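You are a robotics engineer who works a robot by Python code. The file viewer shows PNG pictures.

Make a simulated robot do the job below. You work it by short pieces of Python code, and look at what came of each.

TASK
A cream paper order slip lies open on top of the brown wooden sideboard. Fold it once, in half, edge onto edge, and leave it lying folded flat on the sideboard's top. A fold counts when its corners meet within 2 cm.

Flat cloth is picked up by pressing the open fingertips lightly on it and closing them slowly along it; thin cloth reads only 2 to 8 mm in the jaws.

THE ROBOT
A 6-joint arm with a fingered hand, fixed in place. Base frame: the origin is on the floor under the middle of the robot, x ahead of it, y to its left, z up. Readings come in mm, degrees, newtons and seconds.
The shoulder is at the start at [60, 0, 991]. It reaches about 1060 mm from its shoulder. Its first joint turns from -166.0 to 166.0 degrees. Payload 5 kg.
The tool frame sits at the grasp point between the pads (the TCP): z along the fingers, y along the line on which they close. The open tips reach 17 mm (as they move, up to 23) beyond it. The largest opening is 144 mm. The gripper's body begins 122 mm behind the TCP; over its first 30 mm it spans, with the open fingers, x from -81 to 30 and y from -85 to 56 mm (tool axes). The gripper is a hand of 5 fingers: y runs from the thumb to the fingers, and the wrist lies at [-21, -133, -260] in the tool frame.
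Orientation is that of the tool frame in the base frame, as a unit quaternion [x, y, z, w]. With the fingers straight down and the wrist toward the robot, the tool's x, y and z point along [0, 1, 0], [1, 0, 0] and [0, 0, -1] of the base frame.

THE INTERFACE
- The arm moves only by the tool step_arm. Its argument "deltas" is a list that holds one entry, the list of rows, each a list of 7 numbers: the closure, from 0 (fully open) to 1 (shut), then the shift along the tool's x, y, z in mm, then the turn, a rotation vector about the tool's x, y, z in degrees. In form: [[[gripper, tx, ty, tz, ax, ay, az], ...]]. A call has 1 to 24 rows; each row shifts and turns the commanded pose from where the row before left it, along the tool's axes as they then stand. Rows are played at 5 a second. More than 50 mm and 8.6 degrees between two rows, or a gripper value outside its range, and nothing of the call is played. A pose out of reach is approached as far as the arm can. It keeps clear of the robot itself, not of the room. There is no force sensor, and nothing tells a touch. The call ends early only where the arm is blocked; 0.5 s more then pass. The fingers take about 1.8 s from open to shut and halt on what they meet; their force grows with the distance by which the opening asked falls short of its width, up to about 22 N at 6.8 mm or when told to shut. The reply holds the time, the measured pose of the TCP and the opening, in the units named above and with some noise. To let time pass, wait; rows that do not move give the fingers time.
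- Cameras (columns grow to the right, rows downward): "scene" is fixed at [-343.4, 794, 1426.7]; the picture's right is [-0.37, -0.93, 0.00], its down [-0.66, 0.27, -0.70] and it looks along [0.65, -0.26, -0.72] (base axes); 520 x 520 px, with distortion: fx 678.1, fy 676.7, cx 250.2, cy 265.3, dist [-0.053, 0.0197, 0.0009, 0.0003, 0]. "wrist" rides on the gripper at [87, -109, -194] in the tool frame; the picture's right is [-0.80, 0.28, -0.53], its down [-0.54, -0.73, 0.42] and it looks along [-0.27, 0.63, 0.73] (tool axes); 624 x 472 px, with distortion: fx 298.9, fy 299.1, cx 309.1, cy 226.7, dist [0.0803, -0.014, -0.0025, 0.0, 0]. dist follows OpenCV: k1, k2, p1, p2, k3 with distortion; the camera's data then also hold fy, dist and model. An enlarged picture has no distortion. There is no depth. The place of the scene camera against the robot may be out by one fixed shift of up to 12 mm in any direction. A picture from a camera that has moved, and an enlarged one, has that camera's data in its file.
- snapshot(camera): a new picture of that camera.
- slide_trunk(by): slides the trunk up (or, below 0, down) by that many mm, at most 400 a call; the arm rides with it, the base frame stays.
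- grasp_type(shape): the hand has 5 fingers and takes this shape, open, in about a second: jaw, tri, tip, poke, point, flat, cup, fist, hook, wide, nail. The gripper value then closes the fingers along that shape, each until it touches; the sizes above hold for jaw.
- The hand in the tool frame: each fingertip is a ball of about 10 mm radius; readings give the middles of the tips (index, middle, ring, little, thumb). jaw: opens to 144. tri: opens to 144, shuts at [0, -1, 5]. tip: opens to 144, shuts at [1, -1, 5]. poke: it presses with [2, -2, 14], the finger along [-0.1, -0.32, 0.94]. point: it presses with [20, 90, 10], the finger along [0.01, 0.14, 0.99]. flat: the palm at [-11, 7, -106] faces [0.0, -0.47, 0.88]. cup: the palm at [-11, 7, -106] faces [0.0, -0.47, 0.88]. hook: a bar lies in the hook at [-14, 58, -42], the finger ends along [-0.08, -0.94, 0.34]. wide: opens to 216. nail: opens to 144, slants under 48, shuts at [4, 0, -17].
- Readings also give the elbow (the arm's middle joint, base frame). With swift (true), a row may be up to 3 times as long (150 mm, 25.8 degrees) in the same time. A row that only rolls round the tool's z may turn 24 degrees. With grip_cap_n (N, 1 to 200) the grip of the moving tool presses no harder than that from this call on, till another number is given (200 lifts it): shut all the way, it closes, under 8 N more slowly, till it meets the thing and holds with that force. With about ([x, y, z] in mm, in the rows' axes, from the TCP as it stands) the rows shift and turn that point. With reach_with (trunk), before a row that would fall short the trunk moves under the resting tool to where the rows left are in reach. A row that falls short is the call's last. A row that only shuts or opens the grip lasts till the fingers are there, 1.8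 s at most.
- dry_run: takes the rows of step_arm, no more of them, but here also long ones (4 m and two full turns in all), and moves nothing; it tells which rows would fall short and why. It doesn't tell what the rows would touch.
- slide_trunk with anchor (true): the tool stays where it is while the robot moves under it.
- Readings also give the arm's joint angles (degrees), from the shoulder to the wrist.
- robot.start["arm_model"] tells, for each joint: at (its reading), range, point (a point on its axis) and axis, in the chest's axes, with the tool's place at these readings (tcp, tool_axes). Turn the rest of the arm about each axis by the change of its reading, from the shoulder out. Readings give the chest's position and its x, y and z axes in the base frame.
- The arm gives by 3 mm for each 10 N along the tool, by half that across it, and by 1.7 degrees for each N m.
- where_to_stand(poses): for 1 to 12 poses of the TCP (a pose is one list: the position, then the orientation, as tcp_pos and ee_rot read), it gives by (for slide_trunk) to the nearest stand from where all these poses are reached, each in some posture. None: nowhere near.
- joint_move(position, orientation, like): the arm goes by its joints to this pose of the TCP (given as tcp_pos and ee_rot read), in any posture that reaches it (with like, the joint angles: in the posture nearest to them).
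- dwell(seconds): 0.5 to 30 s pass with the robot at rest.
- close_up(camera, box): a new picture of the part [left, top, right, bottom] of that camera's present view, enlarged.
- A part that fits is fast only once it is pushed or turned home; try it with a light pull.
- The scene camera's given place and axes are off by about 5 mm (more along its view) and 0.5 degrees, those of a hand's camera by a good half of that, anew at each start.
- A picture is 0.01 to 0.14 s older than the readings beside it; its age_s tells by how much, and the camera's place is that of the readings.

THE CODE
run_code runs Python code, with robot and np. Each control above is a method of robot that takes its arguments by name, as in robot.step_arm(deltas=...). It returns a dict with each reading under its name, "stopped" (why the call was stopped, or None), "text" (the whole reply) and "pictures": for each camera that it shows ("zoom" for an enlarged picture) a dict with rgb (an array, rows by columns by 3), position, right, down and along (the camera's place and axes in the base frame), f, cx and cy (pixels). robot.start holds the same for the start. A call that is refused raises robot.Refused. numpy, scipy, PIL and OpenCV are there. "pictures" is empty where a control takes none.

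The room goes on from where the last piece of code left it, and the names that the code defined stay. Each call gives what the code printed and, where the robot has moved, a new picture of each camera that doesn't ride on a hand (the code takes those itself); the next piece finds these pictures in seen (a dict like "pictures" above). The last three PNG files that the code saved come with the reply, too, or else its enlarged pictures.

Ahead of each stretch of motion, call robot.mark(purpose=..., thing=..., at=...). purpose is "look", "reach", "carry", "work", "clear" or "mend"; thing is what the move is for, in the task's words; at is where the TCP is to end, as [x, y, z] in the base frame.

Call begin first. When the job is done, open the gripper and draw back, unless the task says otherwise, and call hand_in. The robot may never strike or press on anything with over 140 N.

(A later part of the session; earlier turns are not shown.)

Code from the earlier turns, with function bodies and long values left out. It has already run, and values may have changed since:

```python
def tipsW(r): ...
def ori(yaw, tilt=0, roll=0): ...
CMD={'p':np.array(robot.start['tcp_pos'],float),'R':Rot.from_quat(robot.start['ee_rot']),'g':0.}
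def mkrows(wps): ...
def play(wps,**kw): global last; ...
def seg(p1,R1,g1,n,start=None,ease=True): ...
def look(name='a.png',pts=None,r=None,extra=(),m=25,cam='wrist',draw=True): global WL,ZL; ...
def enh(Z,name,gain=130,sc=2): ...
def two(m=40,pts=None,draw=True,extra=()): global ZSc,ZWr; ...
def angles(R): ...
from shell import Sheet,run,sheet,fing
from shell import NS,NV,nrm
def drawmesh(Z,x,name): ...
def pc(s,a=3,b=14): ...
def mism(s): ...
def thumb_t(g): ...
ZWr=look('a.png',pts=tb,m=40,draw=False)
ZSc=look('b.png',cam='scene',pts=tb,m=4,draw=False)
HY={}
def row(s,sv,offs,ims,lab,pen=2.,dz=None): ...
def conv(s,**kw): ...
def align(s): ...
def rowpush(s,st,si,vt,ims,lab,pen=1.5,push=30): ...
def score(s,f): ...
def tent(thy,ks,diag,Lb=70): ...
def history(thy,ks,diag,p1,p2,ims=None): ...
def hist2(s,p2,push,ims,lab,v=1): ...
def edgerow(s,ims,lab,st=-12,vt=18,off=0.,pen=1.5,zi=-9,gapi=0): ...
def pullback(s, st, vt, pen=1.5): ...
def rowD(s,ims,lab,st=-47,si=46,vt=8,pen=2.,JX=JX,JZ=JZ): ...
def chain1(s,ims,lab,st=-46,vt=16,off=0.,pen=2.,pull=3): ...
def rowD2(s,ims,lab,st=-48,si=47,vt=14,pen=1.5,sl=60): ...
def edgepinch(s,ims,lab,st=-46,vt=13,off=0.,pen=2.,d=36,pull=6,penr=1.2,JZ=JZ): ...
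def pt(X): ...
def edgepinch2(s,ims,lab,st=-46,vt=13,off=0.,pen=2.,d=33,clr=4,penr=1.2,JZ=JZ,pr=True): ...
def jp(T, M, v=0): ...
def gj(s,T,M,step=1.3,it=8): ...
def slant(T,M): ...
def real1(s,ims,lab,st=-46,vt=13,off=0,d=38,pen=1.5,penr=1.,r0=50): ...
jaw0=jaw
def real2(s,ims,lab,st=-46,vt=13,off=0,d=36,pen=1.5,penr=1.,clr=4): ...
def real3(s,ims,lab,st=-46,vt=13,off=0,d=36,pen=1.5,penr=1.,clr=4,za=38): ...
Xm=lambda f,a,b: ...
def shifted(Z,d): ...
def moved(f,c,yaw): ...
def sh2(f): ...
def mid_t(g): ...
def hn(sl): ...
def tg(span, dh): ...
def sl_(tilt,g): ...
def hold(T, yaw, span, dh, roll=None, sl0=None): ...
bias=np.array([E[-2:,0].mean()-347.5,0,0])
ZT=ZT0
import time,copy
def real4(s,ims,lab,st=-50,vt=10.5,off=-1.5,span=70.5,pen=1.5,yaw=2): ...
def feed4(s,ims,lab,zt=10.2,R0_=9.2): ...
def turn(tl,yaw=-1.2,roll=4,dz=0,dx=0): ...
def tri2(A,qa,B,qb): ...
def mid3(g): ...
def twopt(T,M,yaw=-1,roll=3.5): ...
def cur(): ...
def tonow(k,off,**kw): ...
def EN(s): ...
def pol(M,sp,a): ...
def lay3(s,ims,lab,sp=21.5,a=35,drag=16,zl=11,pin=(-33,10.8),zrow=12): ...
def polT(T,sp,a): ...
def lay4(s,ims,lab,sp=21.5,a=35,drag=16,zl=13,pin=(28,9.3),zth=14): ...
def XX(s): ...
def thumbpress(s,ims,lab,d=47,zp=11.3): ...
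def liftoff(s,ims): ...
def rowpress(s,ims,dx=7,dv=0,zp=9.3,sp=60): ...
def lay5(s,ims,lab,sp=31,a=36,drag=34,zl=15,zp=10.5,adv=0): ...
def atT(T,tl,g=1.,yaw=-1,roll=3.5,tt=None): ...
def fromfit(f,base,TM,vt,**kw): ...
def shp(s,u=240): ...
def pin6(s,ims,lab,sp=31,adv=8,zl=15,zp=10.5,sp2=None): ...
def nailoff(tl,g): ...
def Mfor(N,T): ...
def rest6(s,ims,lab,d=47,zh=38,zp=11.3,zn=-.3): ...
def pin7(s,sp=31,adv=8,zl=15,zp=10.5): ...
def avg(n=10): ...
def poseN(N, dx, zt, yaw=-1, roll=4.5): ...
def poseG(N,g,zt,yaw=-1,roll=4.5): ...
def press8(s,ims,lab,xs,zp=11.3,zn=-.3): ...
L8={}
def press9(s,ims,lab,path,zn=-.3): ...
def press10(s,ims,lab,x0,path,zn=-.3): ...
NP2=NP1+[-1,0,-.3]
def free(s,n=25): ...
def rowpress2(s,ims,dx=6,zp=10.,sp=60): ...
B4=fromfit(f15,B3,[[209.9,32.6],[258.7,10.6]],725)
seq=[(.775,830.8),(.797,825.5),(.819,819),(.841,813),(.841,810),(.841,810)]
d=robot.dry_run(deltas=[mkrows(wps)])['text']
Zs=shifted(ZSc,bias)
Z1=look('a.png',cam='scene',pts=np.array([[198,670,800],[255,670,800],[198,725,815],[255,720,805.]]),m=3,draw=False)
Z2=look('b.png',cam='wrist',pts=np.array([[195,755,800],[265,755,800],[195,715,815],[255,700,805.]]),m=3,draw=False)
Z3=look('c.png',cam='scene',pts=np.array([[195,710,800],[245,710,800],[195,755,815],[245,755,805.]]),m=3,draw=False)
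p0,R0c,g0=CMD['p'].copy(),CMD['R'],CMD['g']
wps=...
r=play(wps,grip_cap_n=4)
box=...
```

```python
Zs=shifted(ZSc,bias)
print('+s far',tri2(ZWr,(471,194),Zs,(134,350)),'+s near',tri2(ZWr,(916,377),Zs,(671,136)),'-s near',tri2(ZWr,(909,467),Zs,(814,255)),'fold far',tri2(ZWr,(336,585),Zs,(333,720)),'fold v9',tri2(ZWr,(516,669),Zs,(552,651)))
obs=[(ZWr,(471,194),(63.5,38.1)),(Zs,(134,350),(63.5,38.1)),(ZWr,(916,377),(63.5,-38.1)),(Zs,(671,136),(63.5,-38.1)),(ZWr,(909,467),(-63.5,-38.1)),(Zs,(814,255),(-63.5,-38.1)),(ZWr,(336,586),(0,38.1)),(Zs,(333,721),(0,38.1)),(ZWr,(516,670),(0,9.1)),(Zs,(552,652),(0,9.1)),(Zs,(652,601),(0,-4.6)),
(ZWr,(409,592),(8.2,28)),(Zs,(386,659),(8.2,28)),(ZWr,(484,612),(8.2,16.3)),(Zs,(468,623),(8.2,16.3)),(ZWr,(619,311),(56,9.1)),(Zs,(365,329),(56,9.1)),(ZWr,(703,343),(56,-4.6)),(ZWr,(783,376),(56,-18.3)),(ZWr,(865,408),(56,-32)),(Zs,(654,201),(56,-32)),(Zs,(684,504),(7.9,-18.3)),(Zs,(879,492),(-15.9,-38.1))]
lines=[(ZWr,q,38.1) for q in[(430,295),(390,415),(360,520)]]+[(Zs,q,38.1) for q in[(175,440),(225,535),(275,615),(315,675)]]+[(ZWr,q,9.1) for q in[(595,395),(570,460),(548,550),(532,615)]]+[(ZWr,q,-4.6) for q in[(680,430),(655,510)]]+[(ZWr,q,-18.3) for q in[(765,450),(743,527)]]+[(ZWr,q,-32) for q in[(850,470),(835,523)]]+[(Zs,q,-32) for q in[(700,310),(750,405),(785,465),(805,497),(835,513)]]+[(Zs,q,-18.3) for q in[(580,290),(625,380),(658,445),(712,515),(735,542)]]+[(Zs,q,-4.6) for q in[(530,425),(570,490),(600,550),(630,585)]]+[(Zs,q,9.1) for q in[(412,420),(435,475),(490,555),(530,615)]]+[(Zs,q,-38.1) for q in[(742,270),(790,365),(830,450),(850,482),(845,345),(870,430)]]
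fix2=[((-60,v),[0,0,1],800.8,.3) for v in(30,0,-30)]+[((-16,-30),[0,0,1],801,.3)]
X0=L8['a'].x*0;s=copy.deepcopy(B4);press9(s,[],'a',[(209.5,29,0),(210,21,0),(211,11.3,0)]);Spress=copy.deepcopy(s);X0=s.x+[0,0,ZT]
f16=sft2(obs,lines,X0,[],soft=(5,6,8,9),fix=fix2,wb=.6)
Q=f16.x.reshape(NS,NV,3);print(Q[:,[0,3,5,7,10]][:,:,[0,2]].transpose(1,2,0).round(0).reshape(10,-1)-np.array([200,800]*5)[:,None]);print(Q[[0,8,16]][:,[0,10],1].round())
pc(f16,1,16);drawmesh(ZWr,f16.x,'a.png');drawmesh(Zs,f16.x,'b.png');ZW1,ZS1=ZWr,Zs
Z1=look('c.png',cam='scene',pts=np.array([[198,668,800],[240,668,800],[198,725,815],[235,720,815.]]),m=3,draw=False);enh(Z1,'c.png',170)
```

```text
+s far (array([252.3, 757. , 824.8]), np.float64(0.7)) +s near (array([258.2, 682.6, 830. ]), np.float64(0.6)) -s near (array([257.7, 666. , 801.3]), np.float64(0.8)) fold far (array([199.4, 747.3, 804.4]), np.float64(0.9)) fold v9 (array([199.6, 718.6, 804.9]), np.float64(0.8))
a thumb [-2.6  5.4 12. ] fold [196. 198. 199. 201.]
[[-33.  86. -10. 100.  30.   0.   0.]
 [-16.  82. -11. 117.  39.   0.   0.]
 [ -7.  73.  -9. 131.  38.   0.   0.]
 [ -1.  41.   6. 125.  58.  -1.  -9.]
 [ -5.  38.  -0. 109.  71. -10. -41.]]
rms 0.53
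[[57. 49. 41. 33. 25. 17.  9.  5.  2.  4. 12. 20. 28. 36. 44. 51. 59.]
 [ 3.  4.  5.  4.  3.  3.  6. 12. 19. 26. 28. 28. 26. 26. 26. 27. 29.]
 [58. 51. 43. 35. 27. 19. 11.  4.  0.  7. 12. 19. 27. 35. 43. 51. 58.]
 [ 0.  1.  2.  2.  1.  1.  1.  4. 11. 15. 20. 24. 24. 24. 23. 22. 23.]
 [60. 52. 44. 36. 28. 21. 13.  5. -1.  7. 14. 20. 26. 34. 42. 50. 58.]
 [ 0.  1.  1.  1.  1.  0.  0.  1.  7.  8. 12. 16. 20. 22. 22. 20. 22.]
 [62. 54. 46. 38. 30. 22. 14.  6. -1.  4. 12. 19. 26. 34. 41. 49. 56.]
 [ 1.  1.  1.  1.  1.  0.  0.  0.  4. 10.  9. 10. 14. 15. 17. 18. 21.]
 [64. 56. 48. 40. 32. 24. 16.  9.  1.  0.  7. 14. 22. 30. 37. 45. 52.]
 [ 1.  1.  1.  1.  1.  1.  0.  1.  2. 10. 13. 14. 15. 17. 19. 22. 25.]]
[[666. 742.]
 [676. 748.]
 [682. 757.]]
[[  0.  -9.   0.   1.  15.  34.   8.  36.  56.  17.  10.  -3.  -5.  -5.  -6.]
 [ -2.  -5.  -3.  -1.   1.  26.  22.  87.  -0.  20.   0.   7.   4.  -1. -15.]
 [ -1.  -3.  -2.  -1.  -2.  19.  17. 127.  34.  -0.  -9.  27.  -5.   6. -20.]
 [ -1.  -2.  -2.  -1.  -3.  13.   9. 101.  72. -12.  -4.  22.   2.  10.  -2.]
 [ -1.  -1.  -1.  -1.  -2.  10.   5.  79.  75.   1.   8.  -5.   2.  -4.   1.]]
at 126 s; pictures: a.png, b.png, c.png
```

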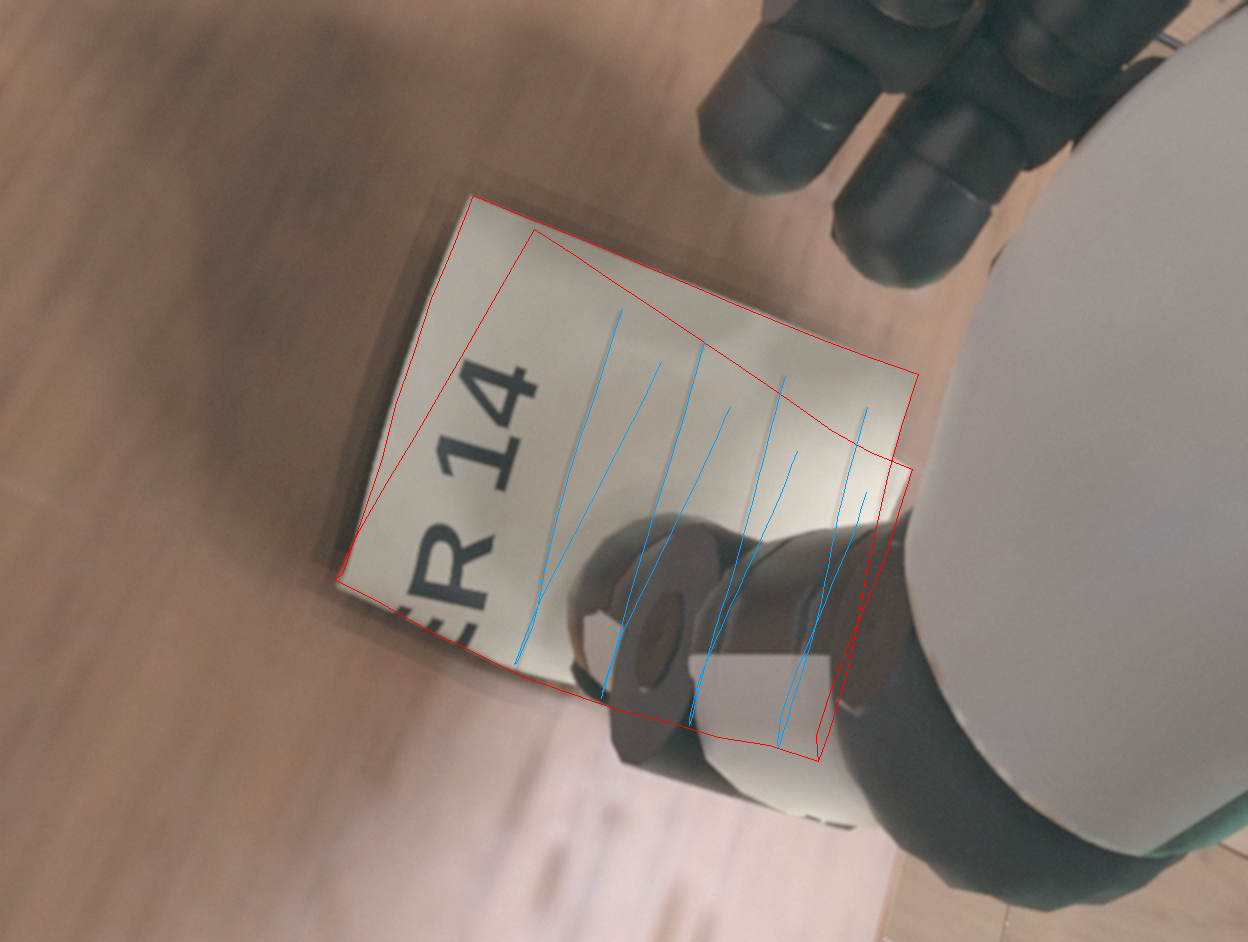

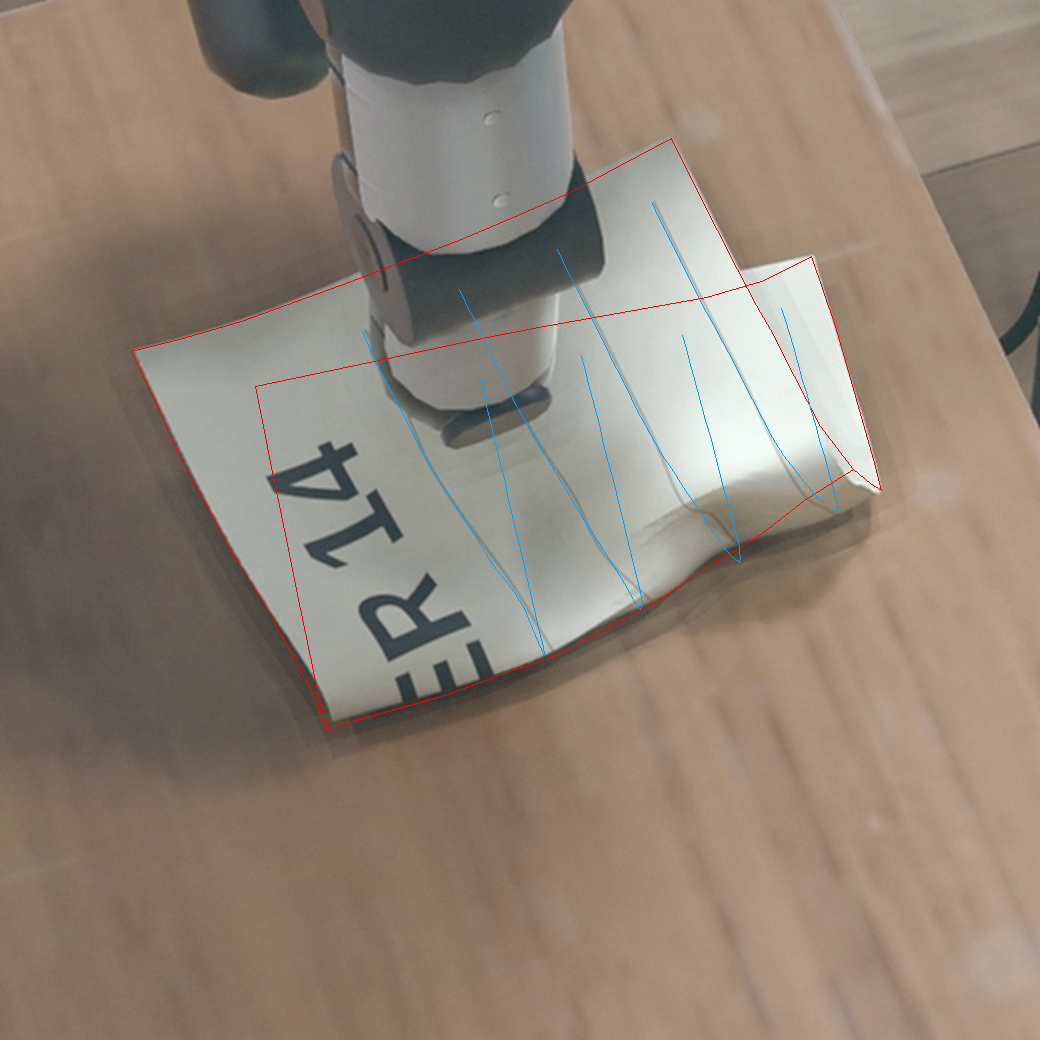

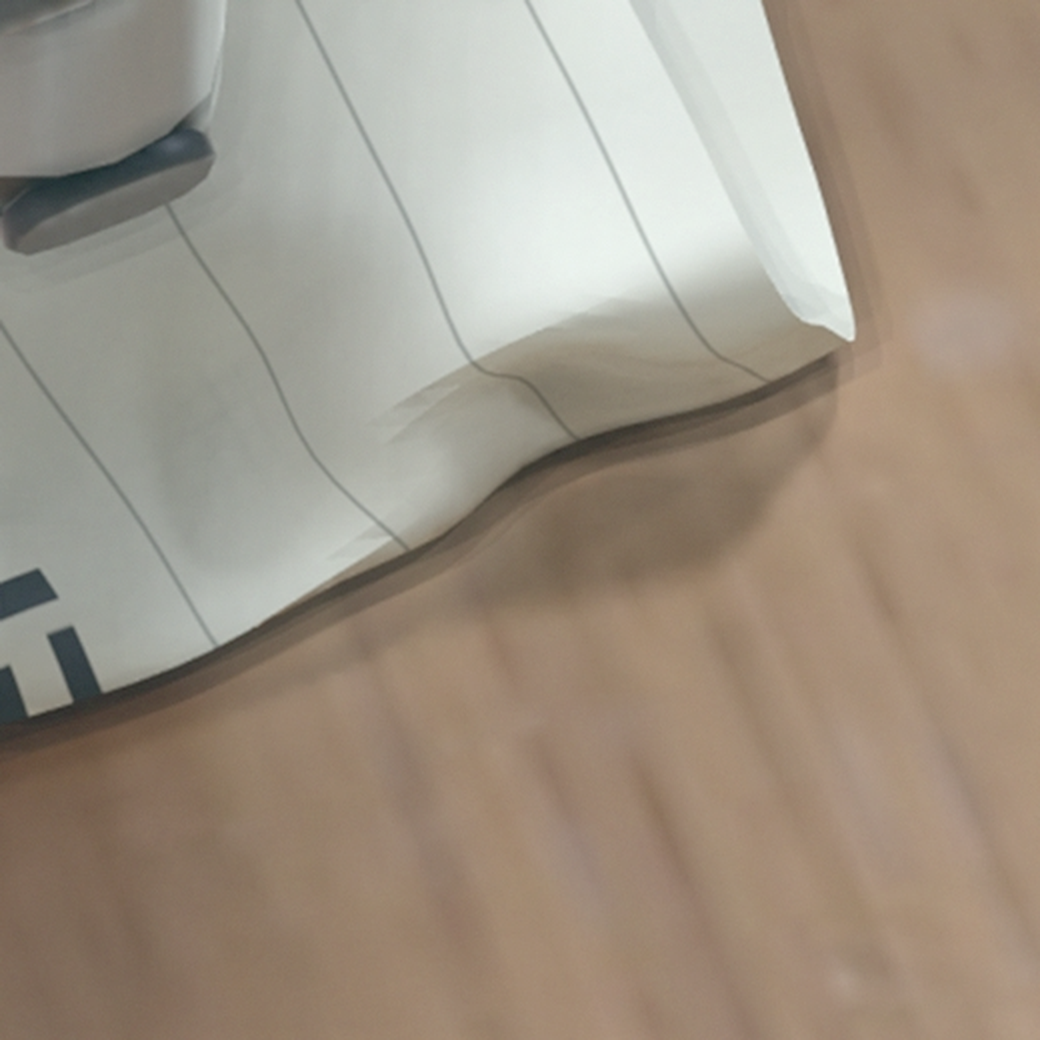

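```python
Z1s=shifted(Z1,bias)
obs2=[o for o in obs if o[2] not in((7.9,-18.3),(-15.9,-38.1),(0,-4.6))]+[(Z1s,(471,362),(7.9,-18.3)),(Z1s,(397,535),(0,-4.6))]
lines2=lines+[(Z1s,q,-32) for q in[(590,120),(640,230),(680,310),(712,352),(740,367),(767,380)]]+[(Z1s,q,-18.3) for q in[(370,140),(420,250),(450,325),(495,374),(520,380),(550,408),(579,438)]]+[(Z1s,q,-4.6) for q in[(220,290),(262,352),(290,420),(320,468),(365,510),(408,548)]]+[(Z1s,q,-38.1) for q in[(760,262),(803,322),(830,328),(852,340),(820,190)]]
f17=sft2(obs2,lines2,f16.x,[],soft=(5,6,7,8,9),fix=fix2,wb=.25,it=60)
Q=f17.x.reshape(NS,NV,3);print(Q[:,[0,1,3,5,7,10]][:,:,[0,2]].transpose(1,2,0).round(0).reshape(12,-1)-np.array([200,800]*6)[:,None]);print(Q[:,[0,10],1].T.round())
pc(f17,1,16);drawmesh(Z1s,f17.x,'b.png')
def freestate(f,soft,thy=40,ks=150):
    s=conv(HY['e'],thy=thy,ks=ks);s.soft=soft;s.x=f.x-[0,0,ZT];s.x[:,2]=np.maximum(s.x[:,2],.6);s.th0=f.th0.copy();s.th0=s.ang(s.x);s.ue=1e4;s.F=None;s.v=0*s.x
    ms=s.m[s.H[:,:2],0].mean(1);k=(ms<-26)|(ms>12);s.th0[k]*=.3
    ty=s.thy0.copy();s.thy0=ty*9;free(s,6);s.thy0=ty;return s
def rowp(s,ims,lab,x,y,yaw=0,zp=9.3,sp=70,dx=0,show=True):
    # row centre line at x, thumb line at y; yaw turns the paper the other way
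    c=np.array([x,y-15.]);a=np.radians(-yaw);Rm=np.array([[np.cos(a),np.sin(a)],[-np.sin(a),np.cos(a)]]);s.x[:,:2]=(s.x[:,:2]-c)@Rm+c
    s.vt=y;s.F=None;s.v=0*s.x;s.TM=np.array([[x-dx-sp,50],[x-dx,44]]);gj(s,(x-dx*.5-sp,26),(x-dx*.5,20),step=1.6);gj(s,(x-sp,16),(x,zp));ims.append(s.draw(lab))
    if show:pc(s,5,12)
    gj(s,(x-sp,24),(x,18));gj(s,(x-sp,50),(x,44),step=2.5);free(s,14);ims.append(s.draw('free'));print(lab,'free',mism(s),EN(s));s.x[:,:2]=(s.x[:,:2]-c)@Rm.T+c
ims=[];F17={}
for soft in(0,.7):
    F17[soft]=s0=freestate(f17,soft);ims.append(s0.draw('start %.1f'%soft));print(soft,mism(s0))
    for x in(204,209):rowp(copy.deepcopy(s0),ims,'%.1f x%d'%(soft,x),x,724)
sheet(ims,'a.png',5)
```

```text
rms 0.5
[[57. 49. 41. 33. 25. 17. 10.  3.  0.  5. 12. 20. 28. 36. 44. 52. 59.]
 [ 3.  3.  3.  4.  3.  4.  9. 12. 19. 26. 28. 27. 25. 25. 25. 27. 29.]
 [57. 49. 41. 33. 26. 18. 10.  3.  4.  4. 12. 20. 28. 35. 43. 51. 59.]
 [ 0.  1.  2.  3.  2.  2.  5.  9. 16. 24. 26. 26. 25. 24. 24. 25. 27.]
 [58. 51. 43. 35. 27. 19. 11.  4.  1.  7. 12. 19. 27. 35. 43. 51. 58.]
 [ 0.  1.  2.  2.  1.  1.  2.  4. 11. 15. 21. 24. 24. 24. 23. 22. 23.]
 [60. 52. 44. 36. 28. 21. 13.  5. -1.  7. 14. 21. 26. 34. 42. 50. 58.]
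 [ 1.  1.  1.  1.  1.  0.  0.  1.  7.  8. 12. 16. 21. 22. 21. 20. 22.]
 [61. 54. 46. 38. 30. 22. 14.  6. -1.  4. 12. 19. 26. 34. 41. 49. 56.]
 [ 1.  1.  1.  1.  1.  0.  0.  0.  4. 10.  9. 10. 14. 15. 17. 18. 22.]
 [64. 56. 48. 40. 32. 24. 16.  8.  1.  0.  7. 14. 22. 30. 37. 45. 52.]
 [ 1.  1.  1.  1.  1.  1.  0.  0.  2.  9. 13. 15. 15. 17. 19. 22. 25.]]
[[666. 667. 668. 668. 669. 670. 672. 673. 677. 679. 680. 680. 680. 680. 681. 681. 682.]
 [742. 743. 743. 744. 745. 746. 746. 747. 748. 748. 750. 751. 753. 754. 755. 756. 757.]]
[[  3.  -3. -13.   6.  33.   7.  43.  -2.  41.  19.   8.  -8.  -1.  -3.  -6.]
 [ -2.  -4.  -3.   1.   7.   7.  36.  82.  -1.  25.  -6.   4.   3.  -0. -17.]
 [ -1.  -3.  -2.  -1.   1.   9.  27. 124.  33.  -2. -11.  34. -10.   6. -23.]
 [ -1.  -2.  -2.  -1.  -2.   7.  19.  97.  72. -12.  -4.  30.   2.   3.  -2.]
 [ -1.  -1.  -1.  -1.  -3.   6.  13.  74.  73.   0.  10.  -6.   4.  -5.   6.]]
0 [41.8 31.6 39.1]
[[ 33.   7. 117.  -1.  41.  36. -41.]
 [  2.   7.  43.  82.  -1.   8.  -2.]
 [  1.   5.  33. 125.  33.  -1.  -3.]
 [  1.   0.  16. 122.  43.  -4.  -1.]
 [  2.   0.   7. 115.  73.   0.   3.]]
0.0 x204 free [21.  15.2 18.7] [-11.2  -2.4   6.3]
[[ 33.   7. 117.  -2.  41.   6.   2.]
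 [  2.   7.  73.  82.  -5.   8.  -2.]
 [  1.   5.  51. 124. -18.  -1.  -3.]
 [  1.   0.  16. 119.  36.  -4.  -1.]
 [  2.   0.   7. 115.  73.  -2.   3.]]
0.0 x209 free [22.4 15.1 18.1] [-15.   -7.7  -0.2]
0.7 [41.8 31.6 39.1]
[[ 29.   7. 132.  -2.  30.  13. -31.]
 [  2.   7.  65. 109.  -1.   8.  -2.]
 [  1.   5.  33. 150.  29.  -1.  -3.]
 [  1.   0.  16. 147.  27.  -4.  -1.]
 [  2.   0.   7. 146.  62.   0.   3.]]
0.7 x204 free [17.9 20.4 18.9] [-10.8  -2.9   3.6]
[[ 33.   7. 148.  12.  20.   6.   2.]
 [  2.   7.  99.  92.  -6.   8.  -2.]
 [  1.   5.  67. 131. -22.  -1.  -3.]
 [  1.   0.  16. 148.  25.  -4.  -1.]
 [  2.   0.   7. 139.  77.   0.   3.]]
0.7 x209 free [18.9 13.  10.7] [-15.5  -7.5   0.2]
at 126 s; pictures: b.png, a.png
```

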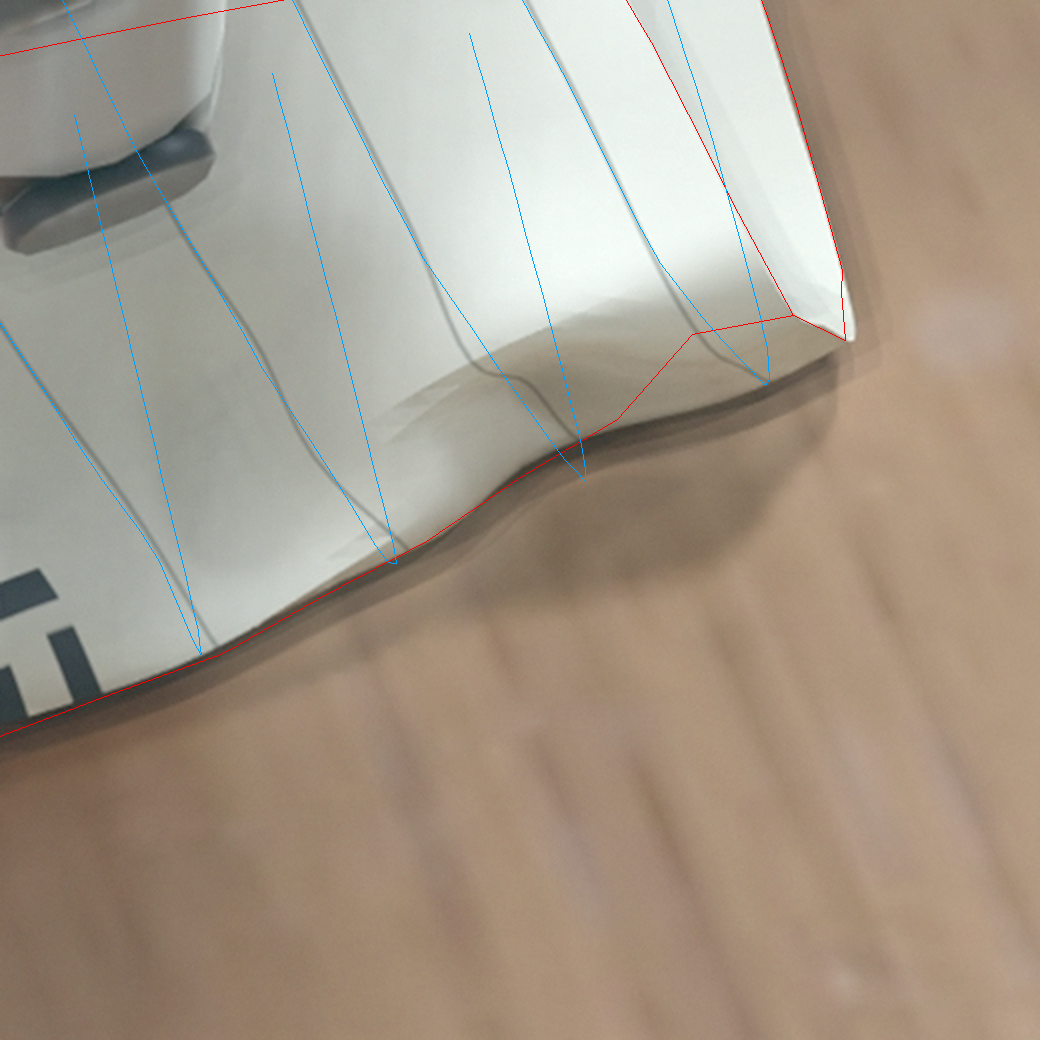

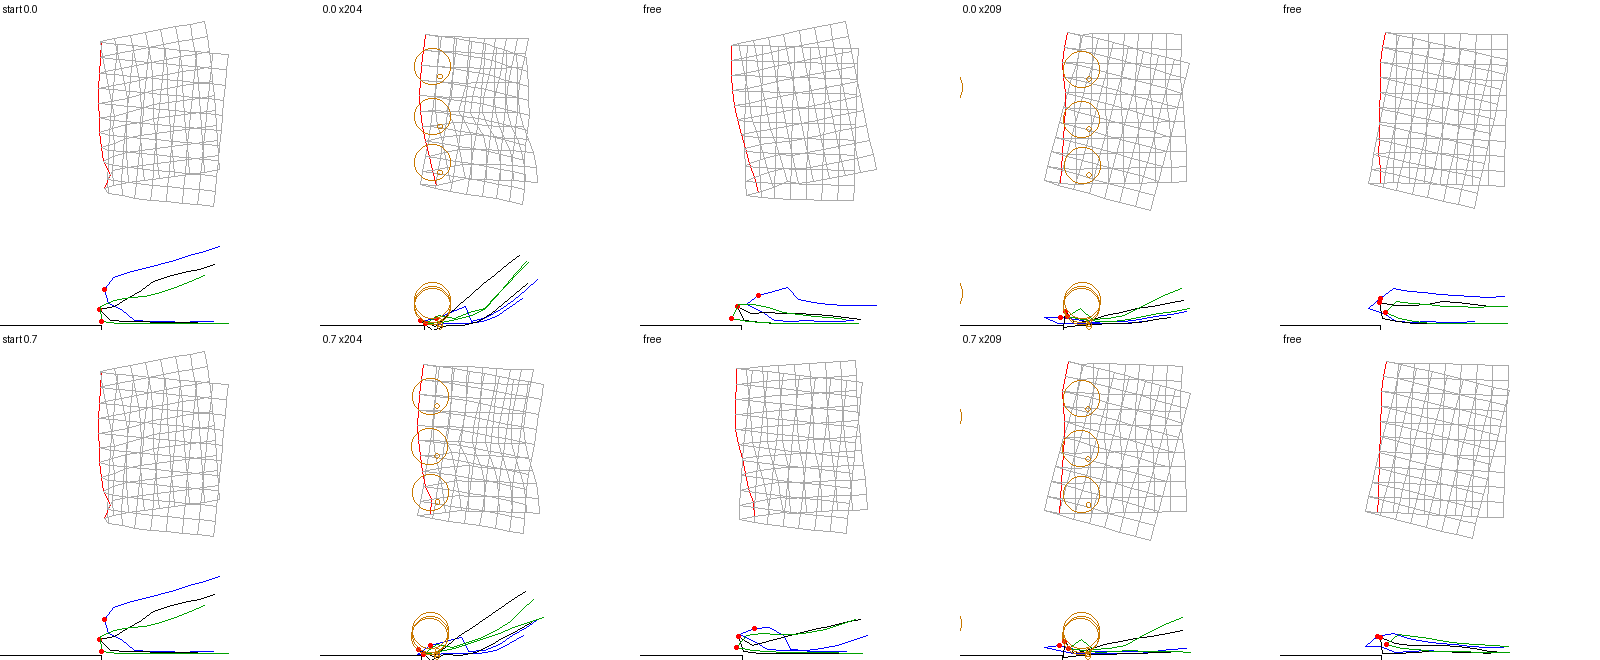

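```python
fix3=[((a,v),[0,0,1],800.8,.6) for a in(-60,) for v in(30,0,-30)]+[((-15.9,v),[0,0,1],801,1.5) for v in(-38,-30,-22)]
f18=sft2(obs2,lines2,f16.x,[],soft=(5,6,8,9),fix=fix3,wb=.5,it=60)
Q=f18.x.reshape(NS,NV,3);print(Q[:,[0,1,2,3,5]][:,:,[0,2]].transpose(1,2,0).round(0).reshape(10,-1)-np.array([200,800]*5)[:,None]);pc(f18,3,13);drawmesh(Z1s,f18.x,'b.png')
def thumbp(s,ims,lab,x,y,dx=0,zp=11.3,sp=70,show=True):
    s.vt=y;s.F=None;s.v=0*s.x;s.TM=np.array([[x-dx,44],[x-dx+sp,60]]);gj(s,(x-dx*.5,24),(x-dx*.5+sp,44),step=1.6);gj(s,(x,zp),(x+sp,34));ims.append(s.draw(lab))
    if show:pc(s,5,12)
    gj(s,(x,18),(x+sp,44));gj(s,(x,44),(x+sp,66),step=2.5);free(s,14);ims.append(s.draw('free'));print(lab,'free',mism(s),EN(s))
ims=[];ST={}
for nm,f in(('f17',f17),('f18',f18)):
    ST[nm]=s0=freestate(f,.6);print(nm,mism(s0))
    thumbp(copy.deepcopy(s0),ims,nm+' thumb',206,691,dx=-2)
    rowp(copy.deepcopy(s0),ims,nm+' pair',203,696,dx=-3,sp=66)
    rowp(copy.deepcopy(s0),ims,nm+' row',202,724,dx=-6,sp=66)
sheet(ims,'a.png',6)
```

```text
rms 0.52
[[56. 48. 40. 32. 24. 16.  8.  4.  3.  6. 12. 20. 28. 36. 44. 52. 59.]
 [ 3.  3.  3.  4.  4.  3.  1.  9. 17. 24. 28. 28. 26. 25. 25. 27. 29.]
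 [57. 49. 41. 33. 25. 17.  9.  4.  5.  5. 12. 20. 28. 36. 43. 51. 59.]
 [ 1.  1.  2.  3.  3.  2.  1.  7. 14. 22. 26. 27. 25. 24. 24. 25. 27.]
 [57. 50. 42. 34. 26. 18. 10.  4.  2.  6. 12. 20. 27. 35. 43. 51. 59.]
 [ 0.  1.  2.  3.  3.  1.  1.  5. 12. 18. 23. 25. 25. 24. 23. 23. 25.]
 [58. 50. 43. 35. 27. 19. 11.  4.  1.  8. 12. 19. 27. 35. 43. 51. 59.]
 [ 0.  1.  3.  3.  3.  0.  1.  3. 10. 14. 20. 24. 24. 24. 23. 22. 23.]
 [60. 52. 44. 36. 28. 21. 13.  5. -1.  7. 14. 21. 27. 34. 42. 50. 58.]
 [ 0.  2.  3.  3.  3.  1.  0.  1.  7.  8. 11. 15. 20. 22. 21. 20. 22.]]
[[ -4.  -8.  -4.  51.  18.  -4.  37.  22.  13.  -3.]
 [ -8. -10.  10.   5.  35.  79.  -3.  23.  -5.  10.]
 [ -6.  -7.   1.  16.  19. 127.  30.  -2. -12.  31.]
 [ -4.  -5.  -2.  12.   2. 107.  69. -11.  -4.  26.]
 [ -3.  -3.   1.   9.  -2. 100.  73.   1.   8.  -5.]]
f17 [41.8 31.6 39.1]
[[ 30.   7. 122.  -2.  41. -21.   2.]
 [  2.   7.  66. 113.  -5.   8.  -2.]
 [  1.   5.  33. 144.  33.  -1.  -3.]
 [  1.   0.  16. 111.  72.  -4.  -1.]
 [  2.   0.   7.  92.  82.   0.   3.]]
f17 thumb free [25.7 18.8 15.9] [-16.2  -5.1   5.9]
[[ 29.   7. 142.  -2.  20.  -0.   2.]
 [  2.   7.  88.  92. -29.   8.  -2.]
 [  1.   5.  33. 140.  33.  -1.  -3.]
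 [  1.   0.  16. 107.  86.  -4.  -1.]
 [  2.   0.   7.  83. 104.   0.   3.]]
f17 pair free [28.9 23.9 16.2] [-17.2  -3.4  10.2]
[[ 32.   7. 126.  -2.  56. -38.   2.]
 [  2.   7.  67. 115.  -2.  -8.  -2.]
 [  1.   5.  33. 147.  33.  -1.  -3.]
 [  1.   0.  16. 144.  29.  -4.  -1.]
 [  2.   0.   7. 143.  60.  -8.   3.]]
f17 row free [23.3 15.7 15.3] [-13.1  -4.4   4.5]
f18 [33.7 23.2 28.9]
[[ -4.  20. 147.  -4.  35.  -0.   4.]
 [ 15.   7.  92.  97.  -3.   7.  -1.]
 [  5.   7.  23. 128.  30.  -1.  -4.]
 [ -2.  12.   2. 107.  69.  -3.  -1.]
 [  1.   9.  -2. 100.  73.   0.   2.]]
f18 thumb free [24.9 20.1 16. ] [-15.8  -3.9   7.7]
[[ -4.  22. 134.  -4.  37.  -6.   4.]
 [ 15.   7.  71. 109.  -9.   7.  -1.]
 [  5.   7.  23. 145.  30.  -1.  -4.]
 [ -2.  12.   2. 111.  82.  -3.  -1.]
 [  1.   9.  -2. 100.  96.   0.   2.]]
f18 pair free [25.7 21.6 15.8] [-15.   -2.5   9.7]
[[ -4.  24. 109.  -4.  40. -21.   4.]
 [ 15.   7.  65. 126. -16.   7.  -1.]
 [  5.   7.  23. 150.  30.  -1.  -4.]
 [ -2.  12.   2. 141.  68.  -8.  -1.]
 [  1.   9.  -2. 127.  89.  -9.   2.]]
f18 row free [15.8 12.2 15.3] [-10.5  -3.4   3.8]
at 126 s; pictures: b.png, a.png
```

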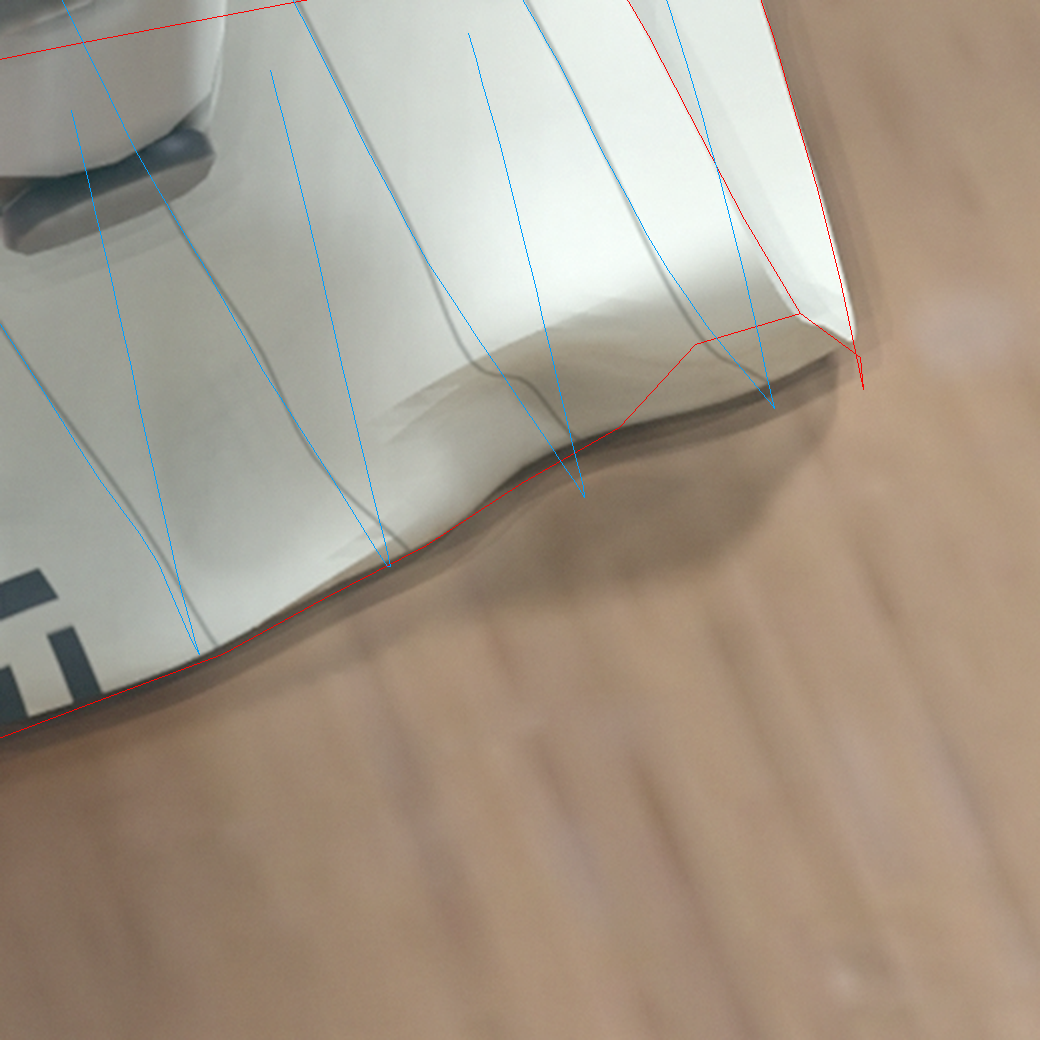

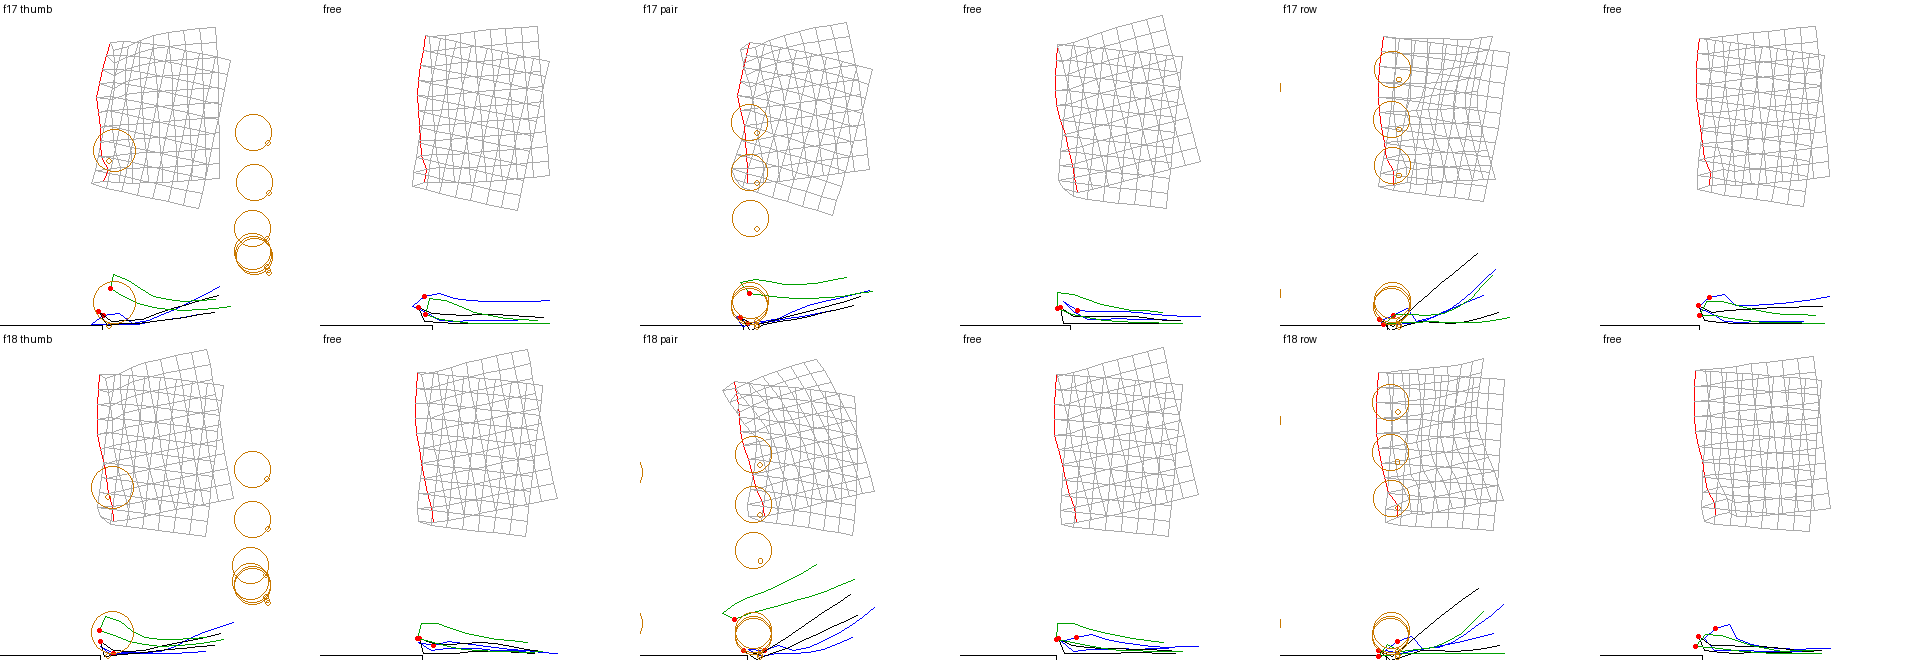

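```python
JZc=[(1.2,0,3.)]
def jaw(*a,**k):return jaw0(*a,JZ=JZc[0],**k)
def gj3(s,T,M,y,step=1.3,it=8):
    A=s.TM;B=np.array([T,M],float);y0=s.vt;n=int(max(np.linalg.norm(B-A,axis=1).max(),abs(y-y0))/step)+2
    for k in range(1,n+1):C=A+(B-A)*k/n;s.step(jaw(*jp(C[0],C[1],y0+(y-y0)*k/n),mu=s.muf),it)
    s.TM=B;s.vt=y;s.P=jp(T,M,y)
def ey(s):X=XX(s);return (X[-1,[0,10],1]-X[0,[0,10],1]).round(1)
def nearp(s,ims,lab,xm=244,y=690,drag=(-6,-10),xt=(209,203),zp=11.3):
    JZc[0]=(0,.3,6.5);s.vt=y-drag[1];s.F=None;s.v=0*s.x;x0=xm-drag[0]
    s.TM=np.array([[x0-42,52],[x0,37]]);gj3(s,(xt[0]-1,40),(xm,10.6),y);ims.append(s.draw(lab+' pin'));print(lab,'pin',EN(s),'y',ey(s),'crest',XX(s)[9:11,2][:,[0,2]].round().tolist())
    N=s.TM[1]+nailoff(*s.P[3:]);N[1]=-.3
    for T in((xt[0],34),((xt[0]+xt[1])/2,22),(xt[1],zp)):gj(s,T,Mfor(N,T))
    ims.append(s.draw('thumb'));print('thumb',EN(s),'y',ey(s),'fold',XX(s)[:,[0,2,5,10],0].min(0).round());pc(s,5,12)
    A=s.TM.copy();gj(s,A[0]+[0,10],A[1]+[0,10]);gj(s,A[0]+[0,40],A[1]+[-4,40],step=2.5);free(s,14);ims.append(s.draw('free'));print('free',mism(s),EN(s),ey(s));JZc[0]=(1.2,0,3.)
def finalrow(s,ims,lab,dx=4):
    align(s);X=XX(s);rowp(s,ims,lab,np.mean(X[:,[1,5,9],0].min(0))+dx,X[8,5,1]+15,sp=66);print('y',ey(s))
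ims=[];NPs={};t0=time.time()
for nm in ST:
    for dr,xt in(((-6,-10),(209,203)),):
        s=copy.deepcopy(ST[nm]);nearp(s,ims,nm,drag=dr,xt=xt);NPs[nm]=copy.deepcopy(s);finalrow(s,ims,nm)
print(time.time()-t0);sheet(ims,'a.png',5)
```

```text
f17 pin [-8.  -1.3  5.2] y [14.5 12.2] crest [[198.0, 13.0], [205.0, 14.0]]
thumb [-10.2  -1.4   7.8] y [14.1 13.7] fold [187. 189. 187. 194.]
[[ 30.   7.  99.  -2.  44. -65.   2.]
 [  2.   7.  36. 117.  -1.   8.  -2.]
 [  1.   5.  33. 153.  33.  -1.  -3.]
 [  1.   0.  16. 111.  73.  -4.  -1.]
 [  2.   0.   7.  88.  92.   0.   3.]]
free [23.2 17.  19. ] [-12.5  -3.2   6.7] [16.8 15.6]
[[ 30.   7. 104.  -2.  47. -77.   2.]
 [  2.   7.  56. 117.  -1.   8.  -2.]
 [  1.   5.  33. 153.  27.  -1.  -3.]
 [  1.   0.  16. 138.  35.  -4.  -1.]
 [  2.   0.   7. 134.  77.  -9.   3.]]
f17 free [18.7 14.5 15.5] [-13.4  -5.4   2.2]
y [12.9 13.2]
f18 pin [-12.8  -3.3   6.3] y [15.5 15.3] crest [[205.0, 17.0], [213.0, 16.0]]
thumb [-12.6  -2.5   7.5] y [15.8 15.1] fold [191. 192. 191. 192.]
[[ -4.  24. 110.  -4.  37. -11.   4.]
 [ 15.   7.  71. 108.  -3.   7.  -1.]
 [  5.   7.  23. 136.  30.  -1.  -4.]
 [ -2.  12.   2. 109.  69.  -3.  -1.]
 [  1.   9.  -2. 100.  73.   0.   2.]]
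free [24.3 17.9 15.1] [-14.3  -3.4   7.1] [18.1 16.3]
[[ -4.  24. 131.  -4.  37. -12. -12.]
 [ 15.   7.  79. 108.  -3.   7.  -1.]
 [  5.   7.  23. 144.  27.  -1.  -4.]
 [ -2.  12.   2. 140.  30.  -3.  -1.]
 [  1.   9.  -2. 137.  64.   0.   2.]]
f18 free [21.7 17.5 14.2] [-15.9  -5.5   3. ]
y [14.6 14.5]
35.40329670906067
at 126 s; pictures: a.png
```

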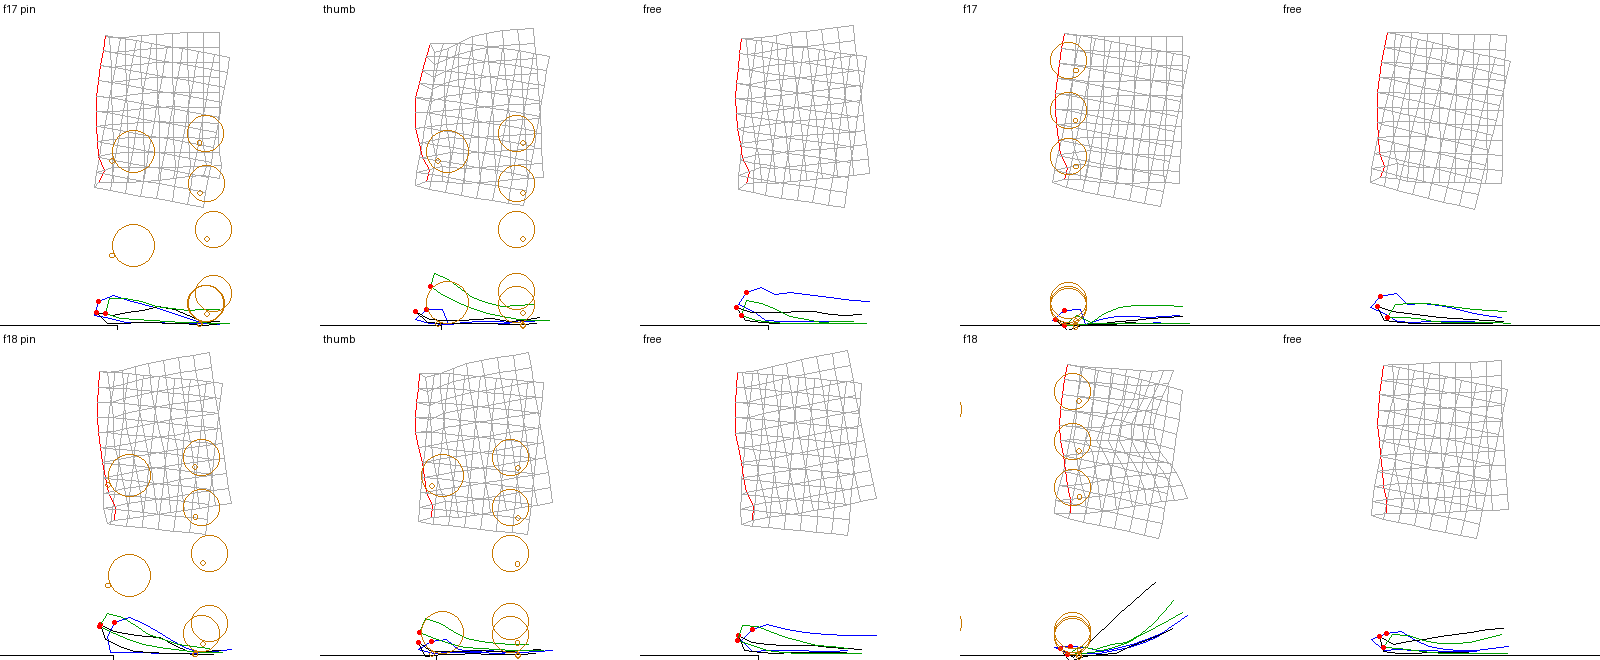

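```python
wps=seg((208,686,868),ori(-1,4,1),.6,4)
robot.mark(purpose='reach',thing='cream paper order slip',at=[208.,686.,868.])
r=play(wps,grip_cap_n=4)
two(m=12,pts=box,draw=False);enh(ZWr,'a.png',150);enh(ZSc,'b.png',150)
Z2=look('c.png',cam='wrist',pts=np.array([[195,668,800],[235,668,800],[195,720,825],[230,720,825.],[200,675,830]]),m=3,draw=False);enh(Z2,'c.png',150)
```

```text
t 126.9 tcp [208.9, 689.5, 869.0] err [0.9 3.5 1. ] [ 0.1  0.3 -0.1] gap 56.4 g 0.6 stopped None
   index [9.2, 39.4, 6.3] thumb [0.1, -40.8, 4.6] | world [247.9 698.2 860.1] [167.9 690.4 867.4]
at 127 s; pictures: scene, a.png, b.png, c.png
```

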